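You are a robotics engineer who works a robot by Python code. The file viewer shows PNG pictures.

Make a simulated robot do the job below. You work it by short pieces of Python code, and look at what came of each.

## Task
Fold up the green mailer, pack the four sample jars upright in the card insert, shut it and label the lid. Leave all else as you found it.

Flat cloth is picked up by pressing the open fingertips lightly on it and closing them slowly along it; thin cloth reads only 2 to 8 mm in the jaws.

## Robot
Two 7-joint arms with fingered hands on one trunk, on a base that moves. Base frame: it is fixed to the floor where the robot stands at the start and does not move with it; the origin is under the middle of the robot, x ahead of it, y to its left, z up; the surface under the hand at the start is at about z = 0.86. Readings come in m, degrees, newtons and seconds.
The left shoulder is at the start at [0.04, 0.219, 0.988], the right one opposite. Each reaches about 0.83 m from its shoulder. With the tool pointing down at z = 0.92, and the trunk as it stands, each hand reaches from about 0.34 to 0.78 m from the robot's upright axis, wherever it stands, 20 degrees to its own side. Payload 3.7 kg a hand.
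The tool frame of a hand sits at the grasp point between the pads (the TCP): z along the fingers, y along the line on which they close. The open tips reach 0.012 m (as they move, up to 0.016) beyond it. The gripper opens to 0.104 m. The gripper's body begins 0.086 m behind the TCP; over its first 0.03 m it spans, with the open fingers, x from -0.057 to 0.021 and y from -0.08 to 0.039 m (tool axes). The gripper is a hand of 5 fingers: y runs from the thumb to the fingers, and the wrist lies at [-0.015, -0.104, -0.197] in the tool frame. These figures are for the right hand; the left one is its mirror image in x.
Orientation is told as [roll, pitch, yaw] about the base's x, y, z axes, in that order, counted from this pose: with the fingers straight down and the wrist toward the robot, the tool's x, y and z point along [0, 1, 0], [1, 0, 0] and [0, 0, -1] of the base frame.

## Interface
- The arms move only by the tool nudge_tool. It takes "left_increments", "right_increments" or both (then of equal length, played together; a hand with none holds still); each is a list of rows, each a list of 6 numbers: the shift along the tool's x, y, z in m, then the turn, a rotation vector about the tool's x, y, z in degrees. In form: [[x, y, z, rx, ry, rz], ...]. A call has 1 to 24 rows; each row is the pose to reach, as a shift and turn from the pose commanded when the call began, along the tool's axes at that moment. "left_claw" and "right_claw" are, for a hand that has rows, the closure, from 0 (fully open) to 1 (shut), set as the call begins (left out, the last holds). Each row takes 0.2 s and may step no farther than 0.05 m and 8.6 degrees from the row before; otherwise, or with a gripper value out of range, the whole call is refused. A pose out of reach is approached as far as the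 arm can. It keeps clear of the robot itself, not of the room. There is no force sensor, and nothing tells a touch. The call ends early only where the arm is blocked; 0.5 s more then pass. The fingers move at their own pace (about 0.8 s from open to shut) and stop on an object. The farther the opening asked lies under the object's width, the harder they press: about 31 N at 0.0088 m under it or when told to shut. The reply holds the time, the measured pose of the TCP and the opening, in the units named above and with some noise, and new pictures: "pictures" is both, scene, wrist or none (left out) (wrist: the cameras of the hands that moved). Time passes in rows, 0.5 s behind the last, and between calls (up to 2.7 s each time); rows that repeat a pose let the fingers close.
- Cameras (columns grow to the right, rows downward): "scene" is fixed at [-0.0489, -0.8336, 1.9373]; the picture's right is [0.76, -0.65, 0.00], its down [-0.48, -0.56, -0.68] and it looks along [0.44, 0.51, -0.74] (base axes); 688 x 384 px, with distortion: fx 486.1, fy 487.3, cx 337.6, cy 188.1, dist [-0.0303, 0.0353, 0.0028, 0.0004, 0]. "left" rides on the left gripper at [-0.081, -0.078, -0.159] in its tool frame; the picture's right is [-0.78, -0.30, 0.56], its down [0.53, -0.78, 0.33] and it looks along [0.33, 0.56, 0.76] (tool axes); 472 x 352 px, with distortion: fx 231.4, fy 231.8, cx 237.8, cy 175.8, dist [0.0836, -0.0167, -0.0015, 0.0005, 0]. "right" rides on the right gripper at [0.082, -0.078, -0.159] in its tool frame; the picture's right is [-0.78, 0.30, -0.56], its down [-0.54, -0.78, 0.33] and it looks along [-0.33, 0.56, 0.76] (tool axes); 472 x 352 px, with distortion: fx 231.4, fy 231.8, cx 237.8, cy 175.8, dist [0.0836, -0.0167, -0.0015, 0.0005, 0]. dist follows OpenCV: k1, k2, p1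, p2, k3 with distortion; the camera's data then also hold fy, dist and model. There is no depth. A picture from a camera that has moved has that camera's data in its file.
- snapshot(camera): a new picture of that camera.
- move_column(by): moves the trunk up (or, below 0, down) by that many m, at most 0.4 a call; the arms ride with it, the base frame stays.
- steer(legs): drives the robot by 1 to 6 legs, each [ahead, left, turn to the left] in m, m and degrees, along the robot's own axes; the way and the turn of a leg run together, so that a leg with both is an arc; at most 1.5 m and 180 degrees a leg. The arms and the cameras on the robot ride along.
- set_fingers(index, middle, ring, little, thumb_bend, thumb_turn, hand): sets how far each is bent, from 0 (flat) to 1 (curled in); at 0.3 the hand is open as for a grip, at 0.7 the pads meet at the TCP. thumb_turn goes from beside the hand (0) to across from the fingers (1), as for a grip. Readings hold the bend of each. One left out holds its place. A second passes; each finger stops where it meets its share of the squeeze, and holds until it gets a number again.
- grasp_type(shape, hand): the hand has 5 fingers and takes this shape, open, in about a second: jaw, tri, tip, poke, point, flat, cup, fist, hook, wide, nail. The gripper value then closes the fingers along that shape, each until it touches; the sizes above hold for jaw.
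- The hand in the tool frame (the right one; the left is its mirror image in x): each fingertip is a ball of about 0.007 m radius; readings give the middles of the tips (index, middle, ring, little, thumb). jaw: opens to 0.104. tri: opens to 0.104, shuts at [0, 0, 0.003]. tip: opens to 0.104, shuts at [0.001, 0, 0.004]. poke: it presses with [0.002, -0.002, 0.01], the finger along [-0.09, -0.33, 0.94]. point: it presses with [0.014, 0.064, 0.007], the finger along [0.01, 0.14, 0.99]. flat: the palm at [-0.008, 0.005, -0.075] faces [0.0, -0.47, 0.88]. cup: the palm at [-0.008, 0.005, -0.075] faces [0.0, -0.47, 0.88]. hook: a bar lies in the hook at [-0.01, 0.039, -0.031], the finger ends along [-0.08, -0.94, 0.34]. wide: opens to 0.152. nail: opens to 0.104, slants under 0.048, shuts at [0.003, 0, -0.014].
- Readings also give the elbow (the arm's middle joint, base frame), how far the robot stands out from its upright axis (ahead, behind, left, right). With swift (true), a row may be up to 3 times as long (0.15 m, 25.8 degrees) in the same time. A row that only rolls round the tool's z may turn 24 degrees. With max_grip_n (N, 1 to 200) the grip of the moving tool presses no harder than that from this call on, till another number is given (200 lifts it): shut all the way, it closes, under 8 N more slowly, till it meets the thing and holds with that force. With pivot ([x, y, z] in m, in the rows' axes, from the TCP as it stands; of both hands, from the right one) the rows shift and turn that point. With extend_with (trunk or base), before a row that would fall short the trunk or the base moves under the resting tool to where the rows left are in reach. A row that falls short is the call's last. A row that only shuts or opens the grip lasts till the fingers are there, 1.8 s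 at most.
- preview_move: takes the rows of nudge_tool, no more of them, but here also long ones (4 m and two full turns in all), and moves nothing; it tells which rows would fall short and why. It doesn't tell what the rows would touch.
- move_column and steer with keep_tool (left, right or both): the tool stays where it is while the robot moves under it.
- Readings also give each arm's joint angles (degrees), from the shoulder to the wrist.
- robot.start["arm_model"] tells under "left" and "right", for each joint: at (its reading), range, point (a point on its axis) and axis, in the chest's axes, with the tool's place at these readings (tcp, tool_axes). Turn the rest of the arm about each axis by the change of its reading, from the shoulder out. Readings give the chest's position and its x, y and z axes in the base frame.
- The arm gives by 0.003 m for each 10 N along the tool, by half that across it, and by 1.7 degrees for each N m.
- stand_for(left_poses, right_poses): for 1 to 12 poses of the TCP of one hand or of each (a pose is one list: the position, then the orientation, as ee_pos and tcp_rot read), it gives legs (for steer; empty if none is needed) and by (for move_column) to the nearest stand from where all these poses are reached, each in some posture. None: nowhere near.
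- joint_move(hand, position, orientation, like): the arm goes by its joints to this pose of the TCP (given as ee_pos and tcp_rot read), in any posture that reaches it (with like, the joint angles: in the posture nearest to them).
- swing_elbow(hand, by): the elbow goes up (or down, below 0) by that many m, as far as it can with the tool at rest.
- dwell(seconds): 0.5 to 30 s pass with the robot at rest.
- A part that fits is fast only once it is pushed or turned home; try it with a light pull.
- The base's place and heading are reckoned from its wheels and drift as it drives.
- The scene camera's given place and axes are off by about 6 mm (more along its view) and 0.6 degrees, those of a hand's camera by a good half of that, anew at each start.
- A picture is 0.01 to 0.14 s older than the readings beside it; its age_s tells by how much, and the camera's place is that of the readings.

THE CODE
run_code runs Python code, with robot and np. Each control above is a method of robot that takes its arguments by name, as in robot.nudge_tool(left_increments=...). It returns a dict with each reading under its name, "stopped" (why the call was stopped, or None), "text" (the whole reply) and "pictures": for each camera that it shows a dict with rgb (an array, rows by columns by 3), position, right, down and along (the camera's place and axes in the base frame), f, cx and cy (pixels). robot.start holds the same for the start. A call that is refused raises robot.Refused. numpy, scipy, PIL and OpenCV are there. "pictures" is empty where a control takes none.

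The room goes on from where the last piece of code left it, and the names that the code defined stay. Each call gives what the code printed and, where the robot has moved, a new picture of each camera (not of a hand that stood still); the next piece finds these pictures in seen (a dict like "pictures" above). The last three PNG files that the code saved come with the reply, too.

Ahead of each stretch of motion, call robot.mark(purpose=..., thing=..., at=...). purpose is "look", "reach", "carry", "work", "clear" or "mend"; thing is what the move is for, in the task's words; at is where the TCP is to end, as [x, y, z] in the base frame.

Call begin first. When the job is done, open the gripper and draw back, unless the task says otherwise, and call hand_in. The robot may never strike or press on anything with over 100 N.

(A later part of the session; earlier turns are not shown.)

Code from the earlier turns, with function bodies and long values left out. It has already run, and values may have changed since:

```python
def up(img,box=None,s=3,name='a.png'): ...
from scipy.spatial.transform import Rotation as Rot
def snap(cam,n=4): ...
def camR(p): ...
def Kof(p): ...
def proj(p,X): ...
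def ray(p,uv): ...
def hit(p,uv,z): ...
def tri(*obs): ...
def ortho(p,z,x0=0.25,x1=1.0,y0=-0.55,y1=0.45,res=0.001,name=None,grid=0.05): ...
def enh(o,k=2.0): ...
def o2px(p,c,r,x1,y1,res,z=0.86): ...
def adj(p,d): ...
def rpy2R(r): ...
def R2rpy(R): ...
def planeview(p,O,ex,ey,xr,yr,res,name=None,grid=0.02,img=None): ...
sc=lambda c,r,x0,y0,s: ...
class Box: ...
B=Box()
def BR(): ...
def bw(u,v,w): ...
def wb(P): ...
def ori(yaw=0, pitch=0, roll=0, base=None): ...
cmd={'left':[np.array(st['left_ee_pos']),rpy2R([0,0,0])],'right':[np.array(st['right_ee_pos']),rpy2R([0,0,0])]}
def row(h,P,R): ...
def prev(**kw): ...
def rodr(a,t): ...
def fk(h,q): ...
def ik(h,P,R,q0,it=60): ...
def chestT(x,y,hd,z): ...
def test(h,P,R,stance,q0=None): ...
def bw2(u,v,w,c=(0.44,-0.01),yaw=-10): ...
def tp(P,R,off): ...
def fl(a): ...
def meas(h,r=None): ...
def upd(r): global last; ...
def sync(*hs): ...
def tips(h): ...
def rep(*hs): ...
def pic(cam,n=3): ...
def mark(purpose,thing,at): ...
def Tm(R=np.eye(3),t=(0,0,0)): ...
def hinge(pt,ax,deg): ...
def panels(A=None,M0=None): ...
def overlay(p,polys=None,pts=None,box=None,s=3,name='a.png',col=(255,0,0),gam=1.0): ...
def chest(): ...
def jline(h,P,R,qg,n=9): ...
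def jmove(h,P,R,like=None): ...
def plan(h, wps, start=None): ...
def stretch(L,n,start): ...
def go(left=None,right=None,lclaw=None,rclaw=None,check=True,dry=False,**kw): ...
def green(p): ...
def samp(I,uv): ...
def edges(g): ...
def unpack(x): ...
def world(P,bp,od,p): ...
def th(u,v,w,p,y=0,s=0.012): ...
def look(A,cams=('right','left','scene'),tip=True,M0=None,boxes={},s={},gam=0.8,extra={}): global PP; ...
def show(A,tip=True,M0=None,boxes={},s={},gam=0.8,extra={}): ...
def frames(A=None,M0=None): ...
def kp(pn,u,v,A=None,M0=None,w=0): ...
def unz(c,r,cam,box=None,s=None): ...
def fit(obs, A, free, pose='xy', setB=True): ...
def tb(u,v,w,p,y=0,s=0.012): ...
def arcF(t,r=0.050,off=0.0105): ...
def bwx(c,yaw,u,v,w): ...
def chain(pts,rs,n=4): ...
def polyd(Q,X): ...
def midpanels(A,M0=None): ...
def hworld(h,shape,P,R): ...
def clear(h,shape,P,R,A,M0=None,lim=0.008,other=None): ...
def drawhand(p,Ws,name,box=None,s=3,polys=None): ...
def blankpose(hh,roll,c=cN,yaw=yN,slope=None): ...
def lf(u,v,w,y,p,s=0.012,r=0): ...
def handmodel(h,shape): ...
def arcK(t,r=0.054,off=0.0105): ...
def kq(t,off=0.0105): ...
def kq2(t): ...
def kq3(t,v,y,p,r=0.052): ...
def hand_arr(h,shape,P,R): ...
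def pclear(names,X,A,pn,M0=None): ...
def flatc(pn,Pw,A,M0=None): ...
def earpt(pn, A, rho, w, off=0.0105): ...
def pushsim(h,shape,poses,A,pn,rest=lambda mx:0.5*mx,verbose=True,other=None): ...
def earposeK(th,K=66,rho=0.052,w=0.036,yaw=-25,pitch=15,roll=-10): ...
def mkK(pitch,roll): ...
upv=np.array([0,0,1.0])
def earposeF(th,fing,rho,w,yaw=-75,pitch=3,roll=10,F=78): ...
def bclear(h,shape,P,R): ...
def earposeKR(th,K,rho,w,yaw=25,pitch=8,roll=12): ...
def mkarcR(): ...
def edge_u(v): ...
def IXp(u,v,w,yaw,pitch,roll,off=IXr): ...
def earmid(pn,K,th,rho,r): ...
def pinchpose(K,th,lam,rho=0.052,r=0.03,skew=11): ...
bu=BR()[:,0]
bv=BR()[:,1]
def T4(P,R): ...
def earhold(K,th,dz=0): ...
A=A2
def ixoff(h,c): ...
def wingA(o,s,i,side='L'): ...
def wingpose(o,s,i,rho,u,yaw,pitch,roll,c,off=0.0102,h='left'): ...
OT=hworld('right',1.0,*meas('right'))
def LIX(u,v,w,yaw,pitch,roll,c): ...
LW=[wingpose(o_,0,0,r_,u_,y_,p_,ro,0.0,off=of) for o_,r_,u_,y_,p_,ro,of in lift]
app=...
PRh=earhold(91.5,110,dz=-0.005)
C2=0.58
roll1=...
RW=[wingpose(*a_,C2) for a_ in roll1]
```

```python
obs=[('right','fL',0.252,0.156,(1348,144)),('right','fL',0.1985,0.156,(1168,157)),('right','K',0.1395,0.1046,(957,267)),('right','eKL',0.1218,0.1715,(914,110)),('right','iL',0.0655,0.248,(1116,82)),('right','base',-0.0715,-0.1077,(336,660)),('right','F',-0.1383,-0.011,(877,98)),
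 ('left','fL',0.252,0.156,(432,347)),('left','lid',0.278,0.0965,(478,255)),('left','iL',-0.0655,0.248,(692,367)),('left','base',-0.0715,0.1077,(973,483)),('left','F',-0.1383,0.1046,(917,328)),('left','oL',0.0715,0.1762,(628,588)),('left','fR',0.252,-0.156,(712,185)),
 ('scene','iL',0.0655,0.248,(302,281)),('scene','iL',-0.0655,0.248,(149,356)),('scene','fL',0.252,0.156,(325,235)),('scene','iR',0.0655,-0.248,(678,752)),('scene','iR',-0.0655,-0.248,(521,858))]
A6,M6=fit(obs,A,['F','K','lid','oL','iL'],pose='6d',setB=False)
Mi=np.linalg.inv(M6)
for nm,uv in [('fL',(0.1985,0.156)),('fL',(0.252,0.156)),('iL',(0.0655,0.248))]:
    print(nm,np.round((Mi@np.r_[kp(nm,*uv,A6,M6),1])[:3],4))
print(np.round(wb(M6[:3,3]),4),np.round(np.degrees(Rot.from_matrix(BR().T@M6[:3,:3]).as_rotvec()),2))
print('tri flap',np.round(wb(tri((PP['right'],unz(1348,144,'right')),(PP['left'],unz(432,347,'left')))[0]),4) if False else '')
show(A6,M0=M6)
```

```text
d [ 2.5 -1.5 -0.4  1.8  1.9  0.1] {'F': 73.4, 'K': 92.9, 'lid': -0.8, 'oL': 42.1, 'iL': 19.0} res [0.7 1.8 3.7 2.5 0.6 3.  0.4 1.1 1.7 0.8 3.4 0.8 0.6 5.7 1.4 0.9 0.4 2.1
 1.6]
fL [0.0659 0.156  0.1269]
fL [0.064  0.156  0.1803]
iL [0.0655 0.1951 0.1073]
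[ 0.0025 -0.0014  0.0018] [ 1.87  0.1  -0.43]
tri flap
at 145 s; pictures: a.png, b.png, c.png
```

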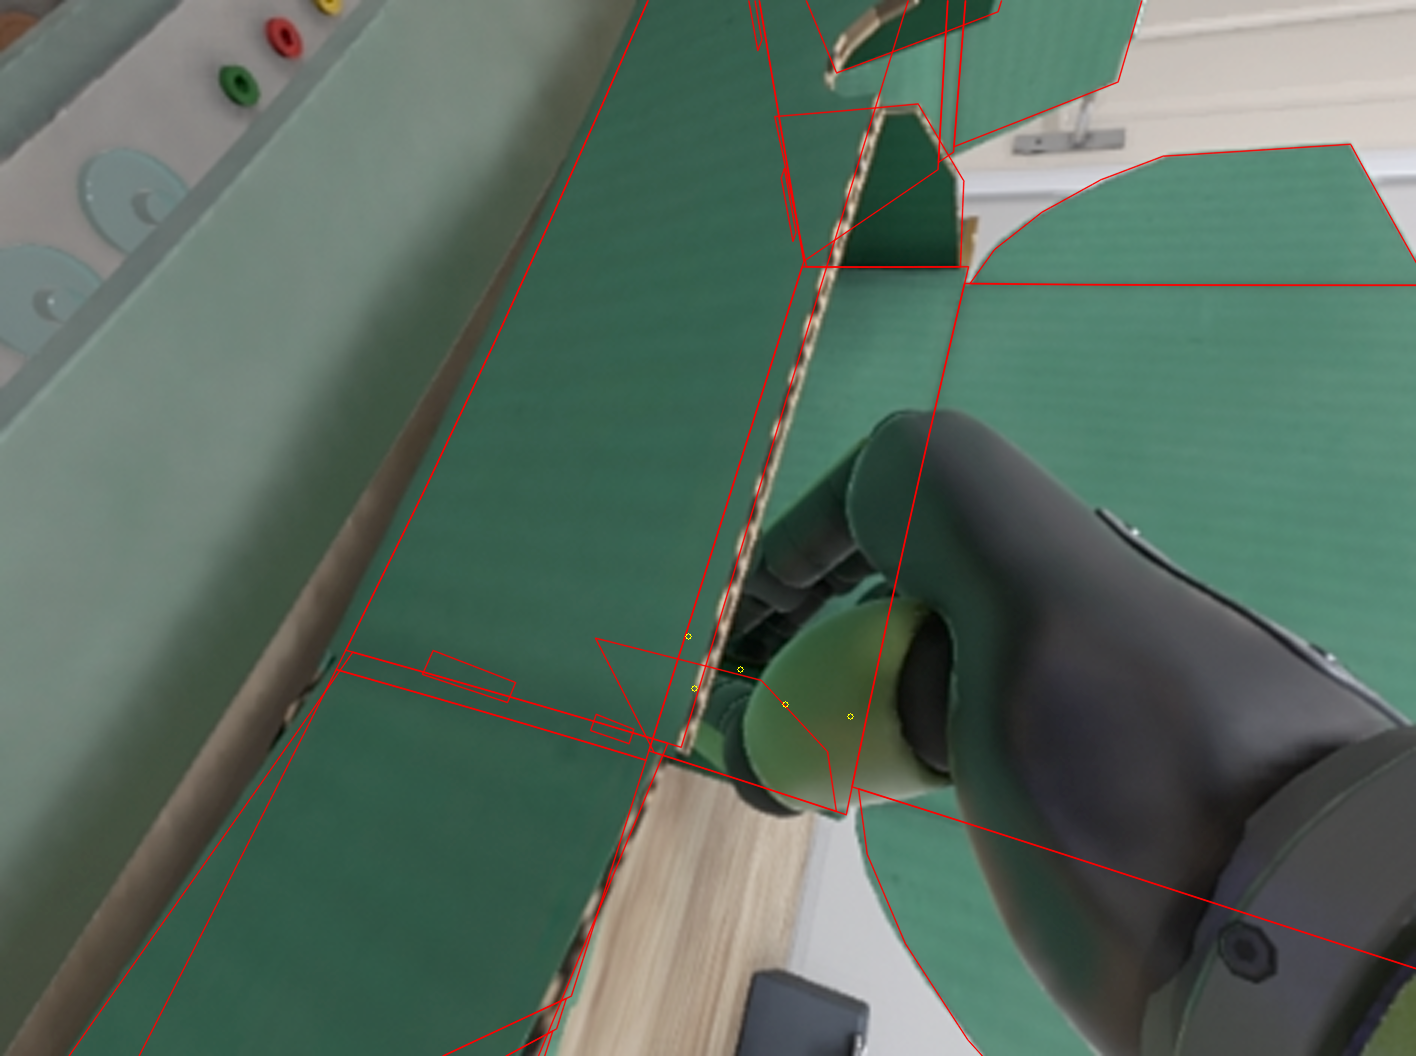

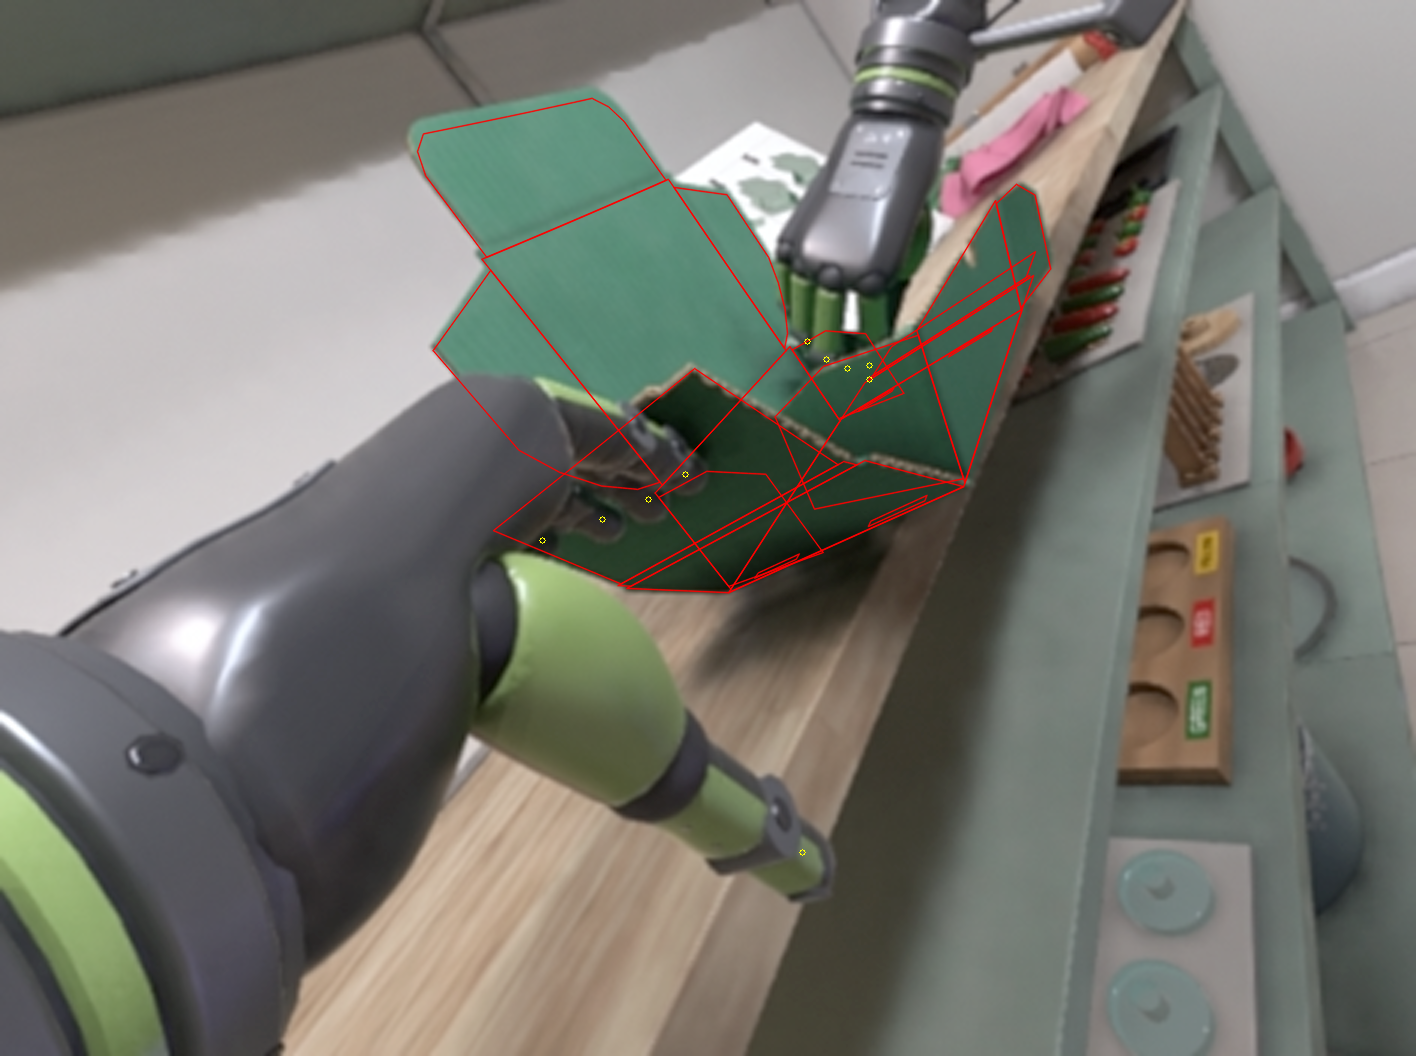

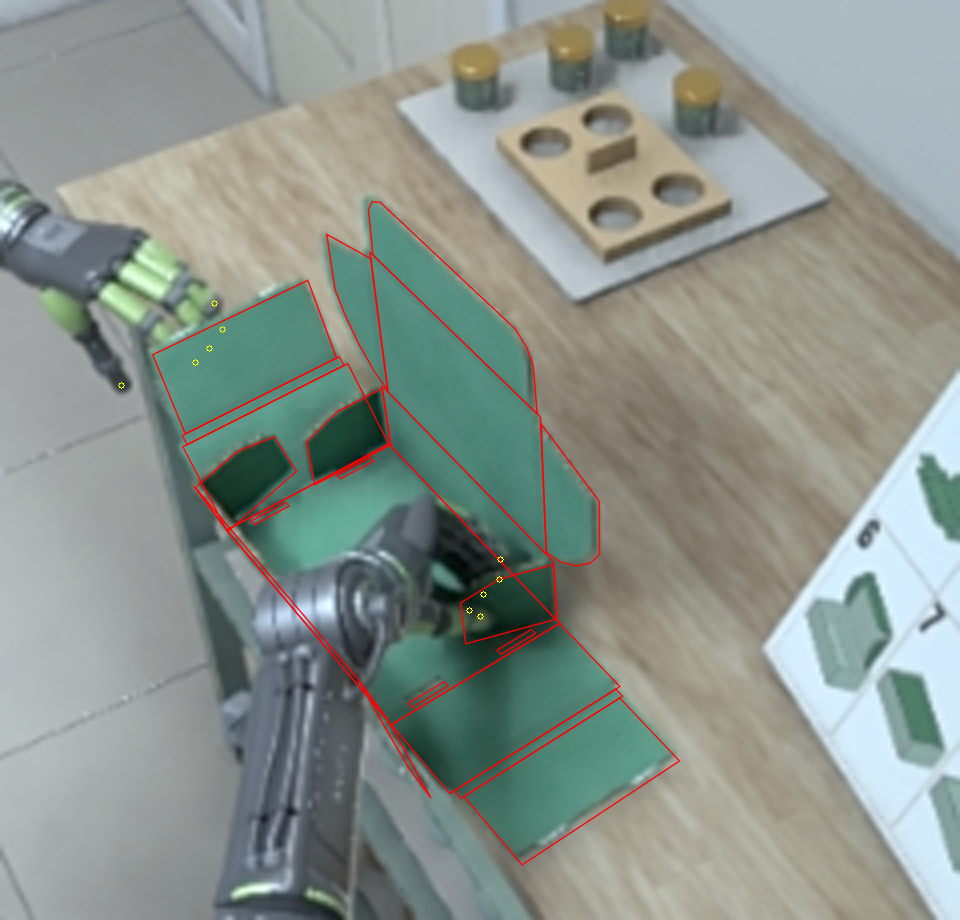

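```python
B.c=B.c+0.0015*bu-0.001*bv; B.yaw+=-0.3
bu=BR()[:,0]; bv=BR()[:,1]
C2=0.5
seg1=[(54,13,13,0.043,-0.027,-77,32,3),(67,17,17,0.042,-0.021,-83,26,4),(79,20,20,0.042,-0.017,-88,21,5),(89,25,24,0.042,-0.015,-90,16,5)]
S1w=[wingpose(*a_,C2,off=of) for a_,of in zip(seg1,[0.0115,0.0105,0.0102,0.0102])]
A.update(K=92,oL=42,sL=9,iL=10)
for a_,(P_,R_) in zip(seg1,S1w): print(a_[:3],np.round(wb(P_),3),clear('left',C2,P_,R_,wingA(*a_[:3]),lim=0.014,other=OT))
Brel=None
Pp,Rp=cmd['right']
Prel=(Pp+0.0068*upv+0.001*bu,Rp)
mark('work','mailer left side wall',S1w[-1][0])
r=go(left=[(*p_,n_) for p_,n_ in zip(S1w,[3,2,2,2])],right=[(*Prel,2),(*Prel,4),(Pp,Rp,1),(Pp,Rp,2)],lclaw=C2)
A.update(oL=89,sL=25,iL=24); rep(); look(A)
```

```text
(54, 13, 13) [-0.028  0.201  0.091] [(1, 'index11', 'iL'), (5, 'middle11', 'iL'), (11, 'ring11', 'iL')]
(67, 17, 17) [-0.019  0.17   0.105] [(0, 'index11', 'iL'), (3, 'middle11', 'iL'), (8, 'ring11', 'iL')]
(79, 20, 20) [-0.013  0.141  0.111] [(0, 'index11', 'iL'), (1, 'middle11', 'iL'), (6, 'ring11', 'iL')]
(89, 25, 24) [-0.01   0.114  0.108] [(0, 'index11', 'iL'), (1, 'middle11', 'iL'), (5, 'ring11', 'iL')]
left tcp [0.43   0.0667 0.9714] box [-0.0072  0.1136  0.1103] err mm [ 2.4 -0.8  2. ] deg [-0.2  0.1  0.1] gap 0.0511 bend [0.52, 0.49, 0.5, 0.5, 0.5, 1.0] q [ 68  39 -55  96 100 -64 -37]
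right tcp [ 0.4491 -0.1282  0.8881] box [ 0.021  -0.0802  0.027 ] err mm [1.6 0.7 2.5] deg [-0.2 -0.6  0. ] gap 0.0 bend [0.7, 0.72, 0.72, 0.72, 0.68, 1.0] q [ 66  49 -74 110  52 -44 -30]
left tcp [0.43   0.0667 0.9714] box [-0.0072  0.1136  0.1103] err mm [ 2.4 -0.8  2. ] deg [-0.2  0.1  0.1] gap 0.0511 bend [0.52, 0.49, 0.5, 0.5, 0.5, 1.0] q [ 68  39 -55  96 100 -64 -37]
right tcp [ 0.4491 -0.1282  0.8881] box [ 0.021  -0.0802  0.027 ] err mm [1.6 0.7 2.5] deg [-0.2 -0.6  0. ] gap 0.0 bend [0.7, 0.72, 0.72, 0.72, 0.68, 1.0] q [ 66  49 -74 110  52 -44 -30]
at 147 s; pictures: scene, left, a.png, b.png, c.png
```

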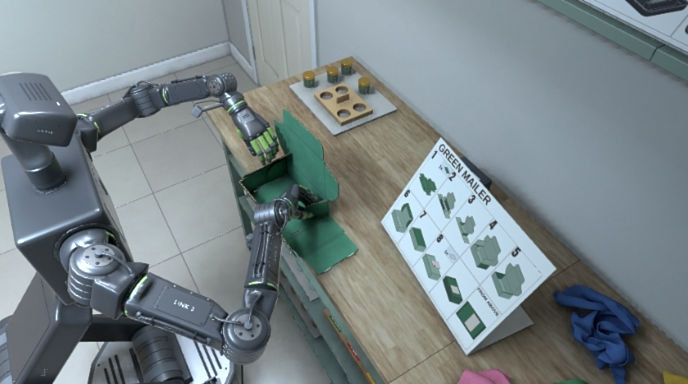

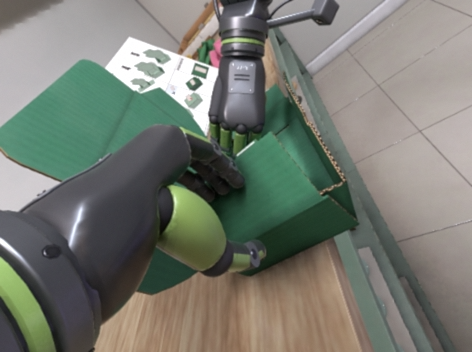

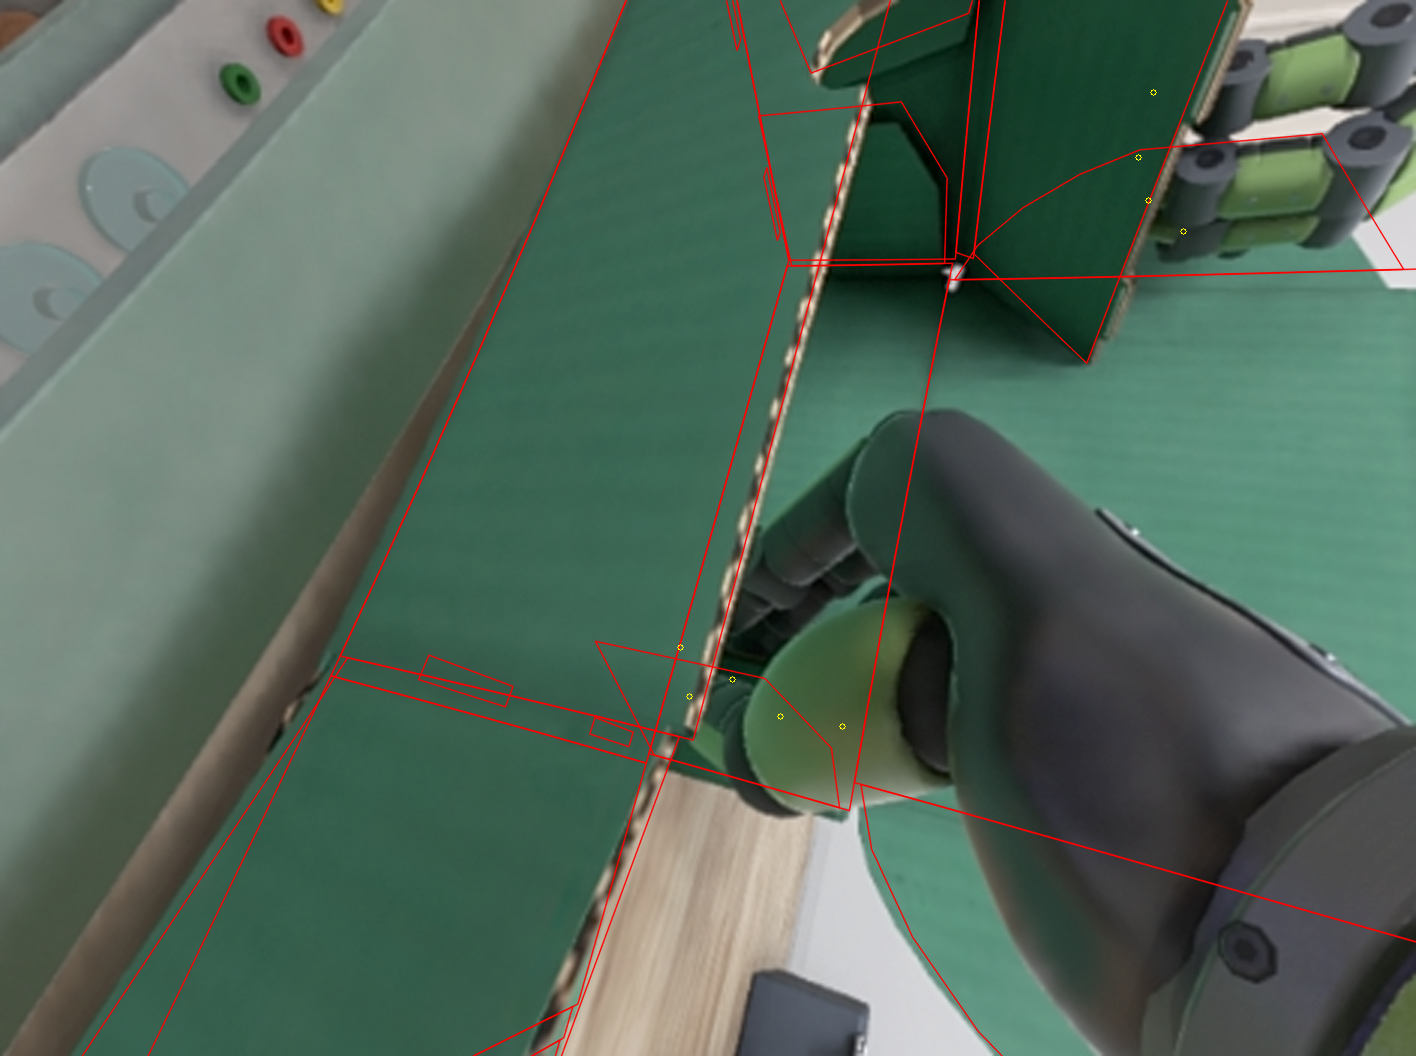

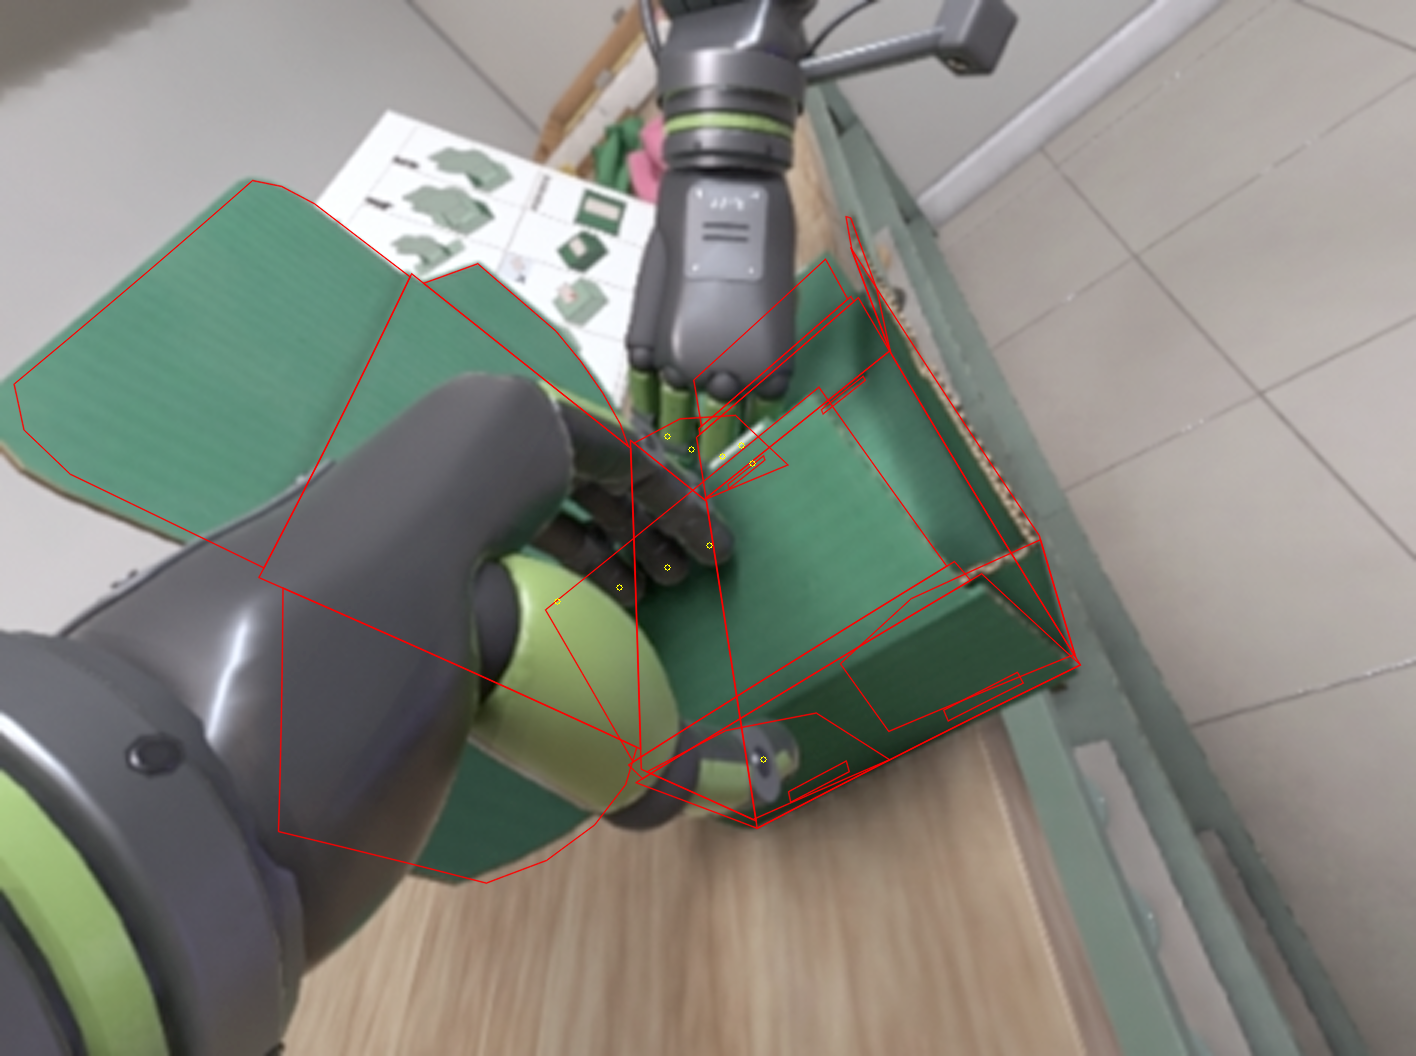

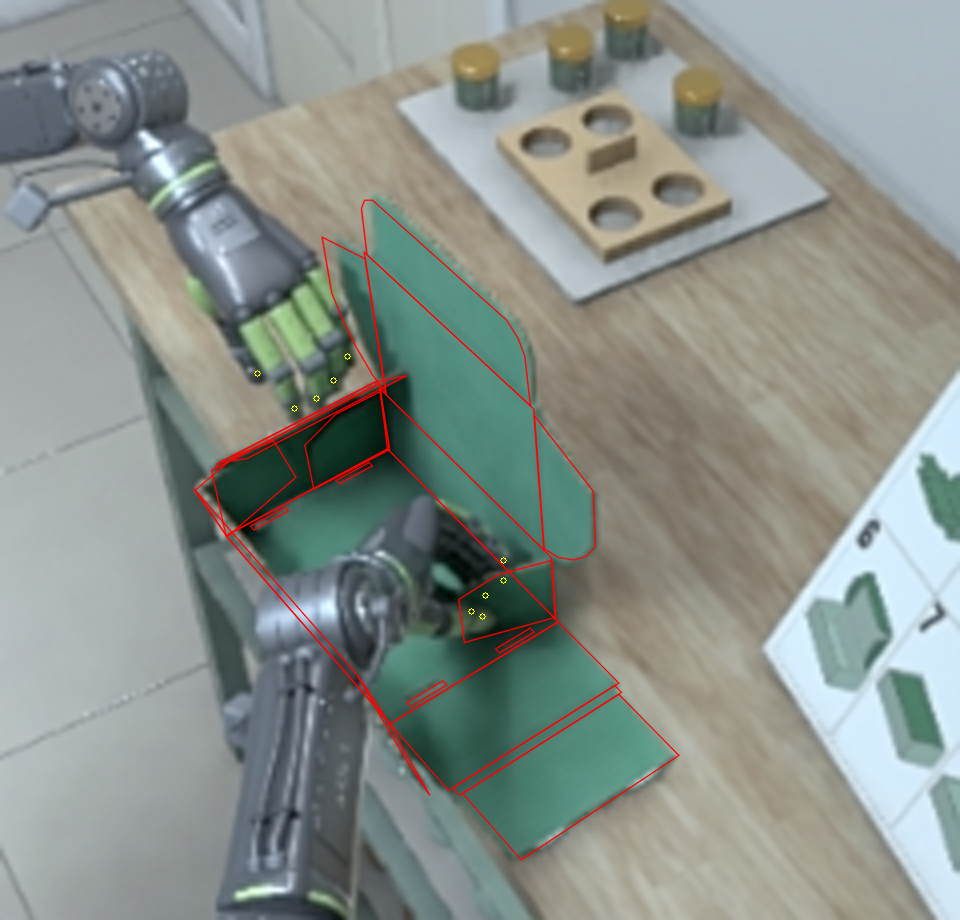

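```python
seg2=[(90,35,33,0.041,-0.015,-90,13,5),(90,46,44,0.040,-0.015,-90,9,5),(90,57,53,0.040,-0.015,-90,6,4),(90,67,63,0.041,-0.015,-90,3,3),(89,74,70,0.042,-0.015,-90,1,2)]
S2w=[wingpose(*a_,C2) for a_ in seg2]
for a_,(P_,R_) in zip(seg2,S2w): print(a_[:3],np.round(wb(P_),3),clear('left',C2,P_,R_,wingA(*a_[:3]),lim=0.012,other=OT))
mark('work','mailer left inner wall',S2w[-2][0])
r=go(left=[(*p_,n_) for p_,n_ in zip(S2w[:4],[2,2,2,2])])
A.update(oL=90,sL=67,iL=63,fL=-15); rep(); look(A)
```

```text
(90, 35, 33) [-0.01   0.102  0.098] [(0, 'index11', 'iL'), (1, 'middle11', 'iL'), (6, 'ring11', 'iL')]
(90, 46, 44) [-0.01   0.095  0.085] [(0, 'index11', 'iL'), (1, 'middle11', 'iL'), (6, 'ring11', 'iL'), (11, 'thumb15', 'oL'), (11, 'thumb15', 'sL')]
(90, 57, 53) [-0.009  0.093  0.071] [(0, 'index11', 'iL'), (1, 'middle11', 'iL'), (5, 'ring11', 'iL'), (8, 'thumb15', 'oL'), (10, 'thumb14', 'sL'), (10, 'thumb15', 'eFL')]
(90, 67, 63) [-0.009  0.096  0.057] [(0, 'index11', 'iL'), (0, 'middle11', 'iL'), (3, 'ring11', 'iL'), (11, 'thumb15', 'eFL'), (11, 'thumb15', 'oL')]
(89, 74, 70) [-0.009  0.101  0.049] [(0, 'index11', 'iL'), (0, 'middle11', 'iL'), (2, 'ring11', 'iL'), (11, 'little11', 'iL')]
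left tcp [0.4288 0.0426 0.9311] box [-0.0072  0.0895  0.07  ] err mm [ 2.1 -6.1 12.5] deg [-1.5 -0.4  0.1] gap 0.0527 bend [0.49, 0.53, 0.5, 0.5, 0.5, 1.0] q [ 72  32 -62  91  92 -70 -32]
left tcp [0.4288 0.0426 0.9311] box [-0.0072  0.0895  0.07  ] err mm [ 2.1 -6.1 12.5] deg [-1.5 -0.4  0.1] gap 0.0527 bend [0.49, 0.53, 0.5, 0.5, 0.5, 1.0] q [ 72  32 -62  91  92 -70 -32]
right tcp [ 0.448  -0.1293  0.8883] box [ 0.0199 -0.0813  0.0272] err mm [ 0.6 -0.5  2.7] deg [-0.1 -0.5 -0.1] gap 0.0 bend [0.7, 0.72, 0.72, 0.72, 0.69, 1.0] q [ 66  49 -74 110  52 -44 -30]
at 150 s; pictures: scene, left, a.png, b.png, c.png
```

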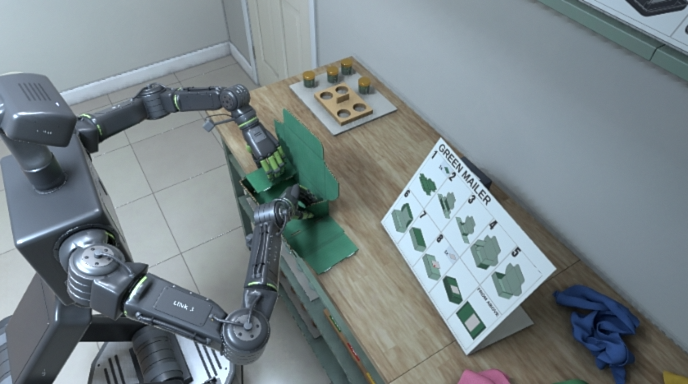

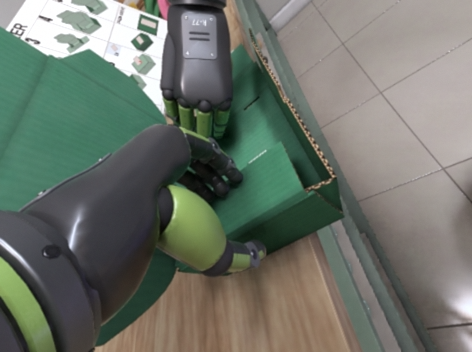

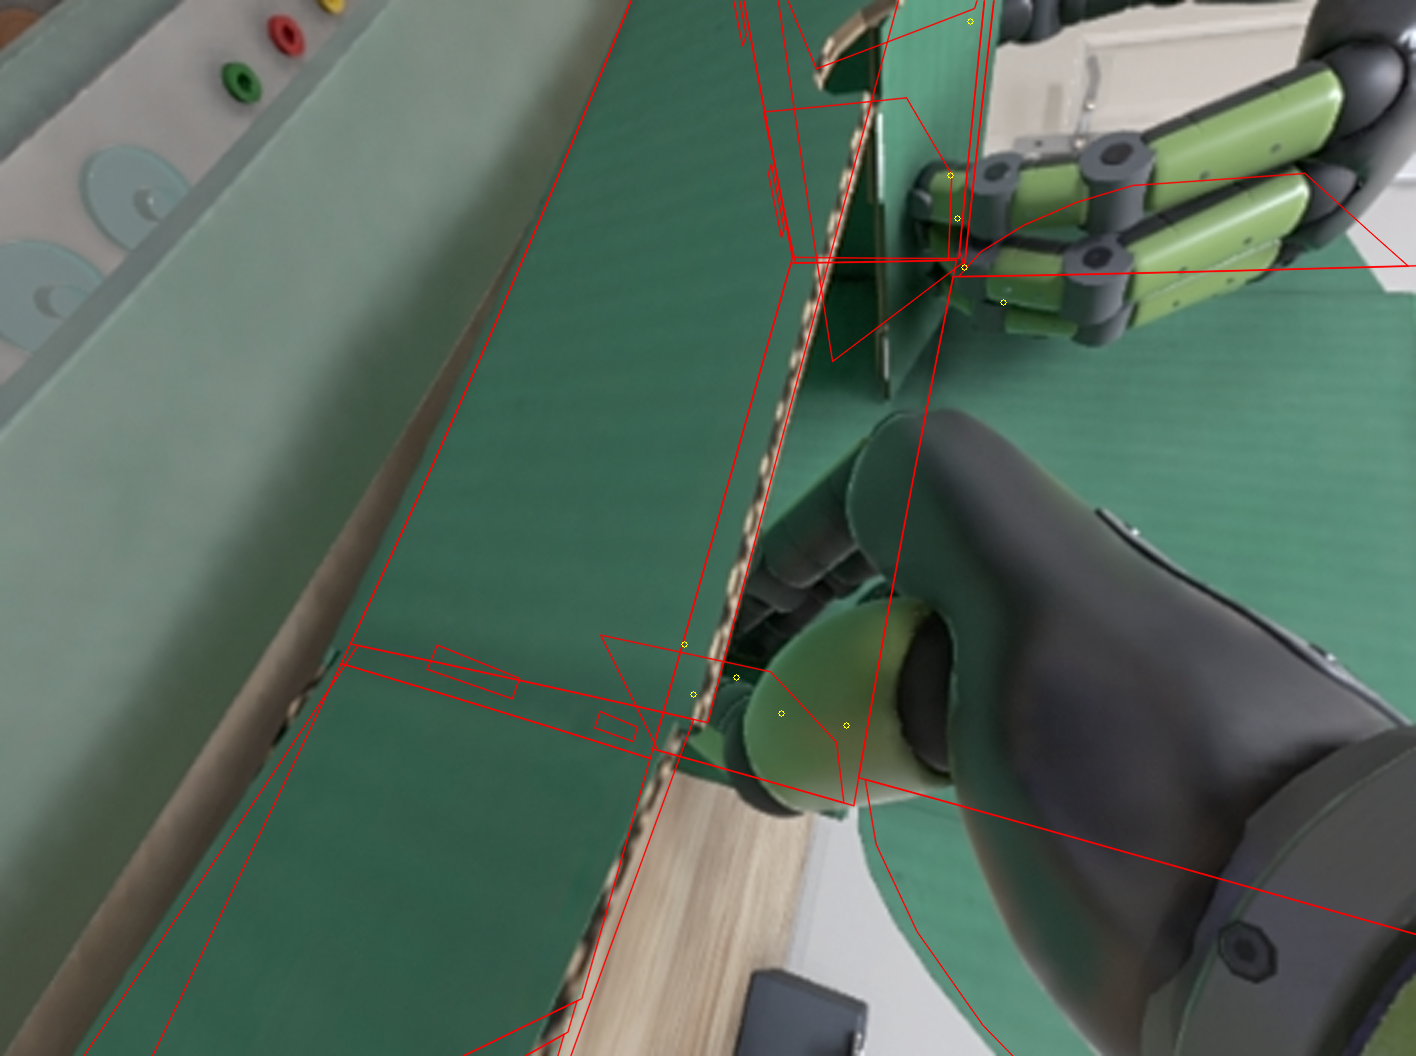

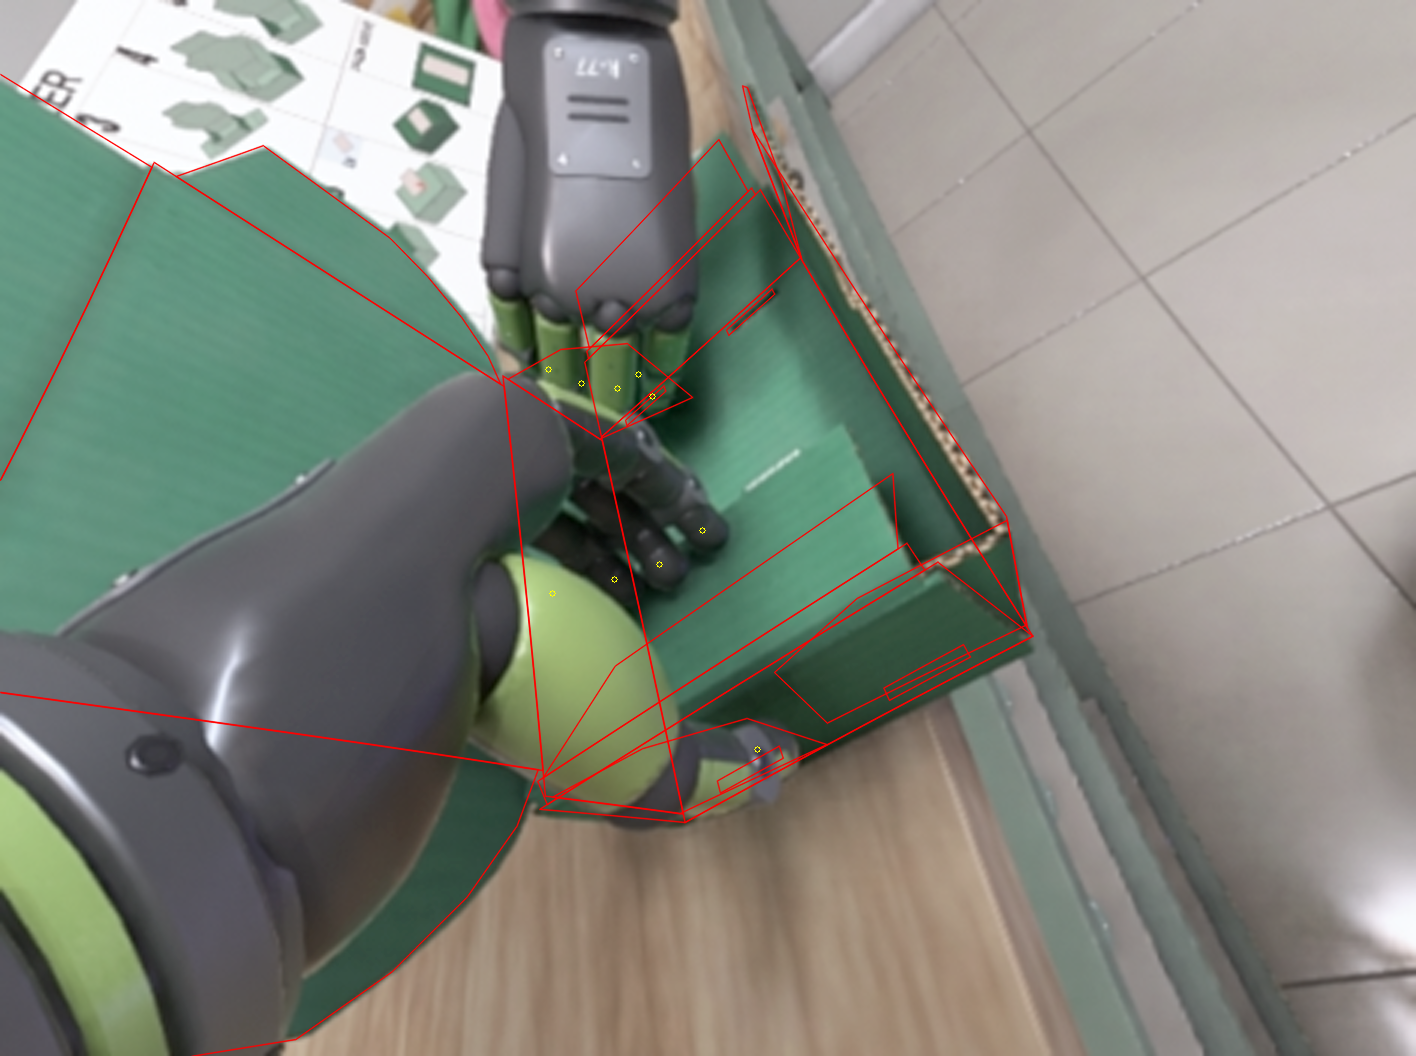

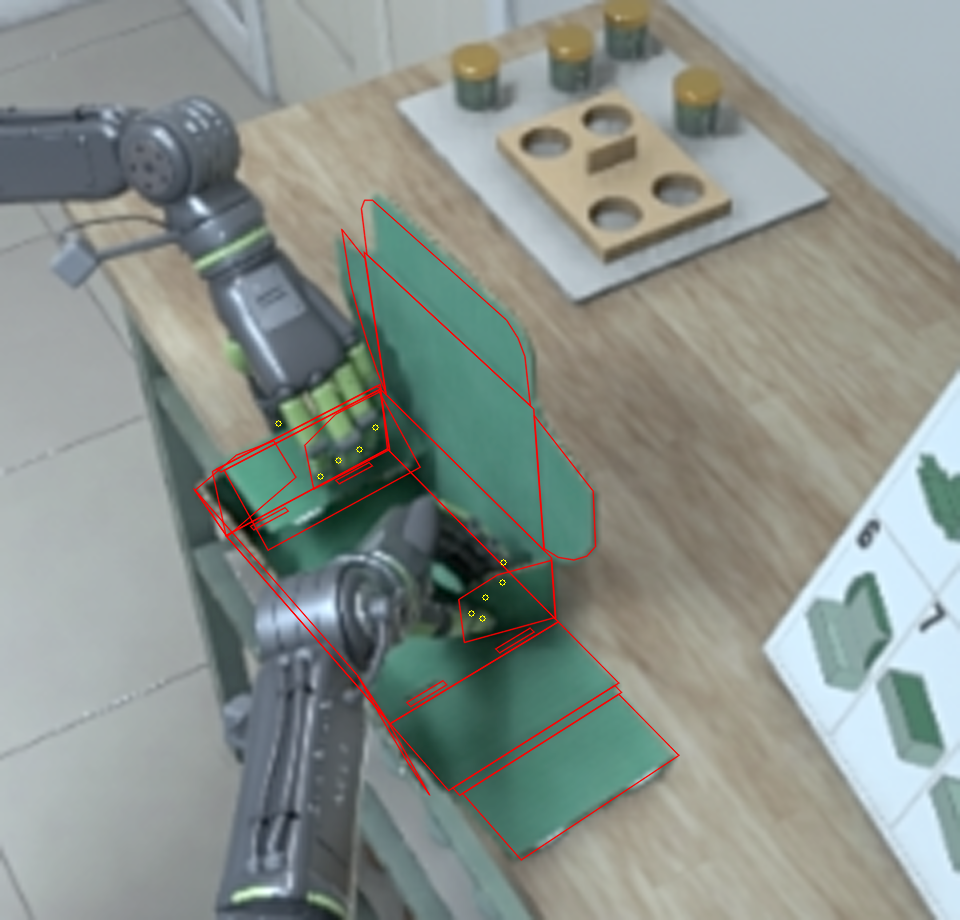

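```python
def upg(img,box,s,name,gam=0.55):
    im=(255*(img.astype(float)/255)**gam).astype(np.uint8); up(im,box,s,name)
PP['right']=pic('right',5); PP['left']=pic('left',5); PP['scene']=pic('scene',5)
upg(PP['right']['rgb'],(250,0,360,150),9,'a.png'); upg(PP['left']['rgb'],(220,120,360,280),8,'b.png'); upg(PP['scene']['rgb'],(230,140,310,215),15,'c.png')
```

```text
at 150 s; pictures: a.png, b.png, c.png
```

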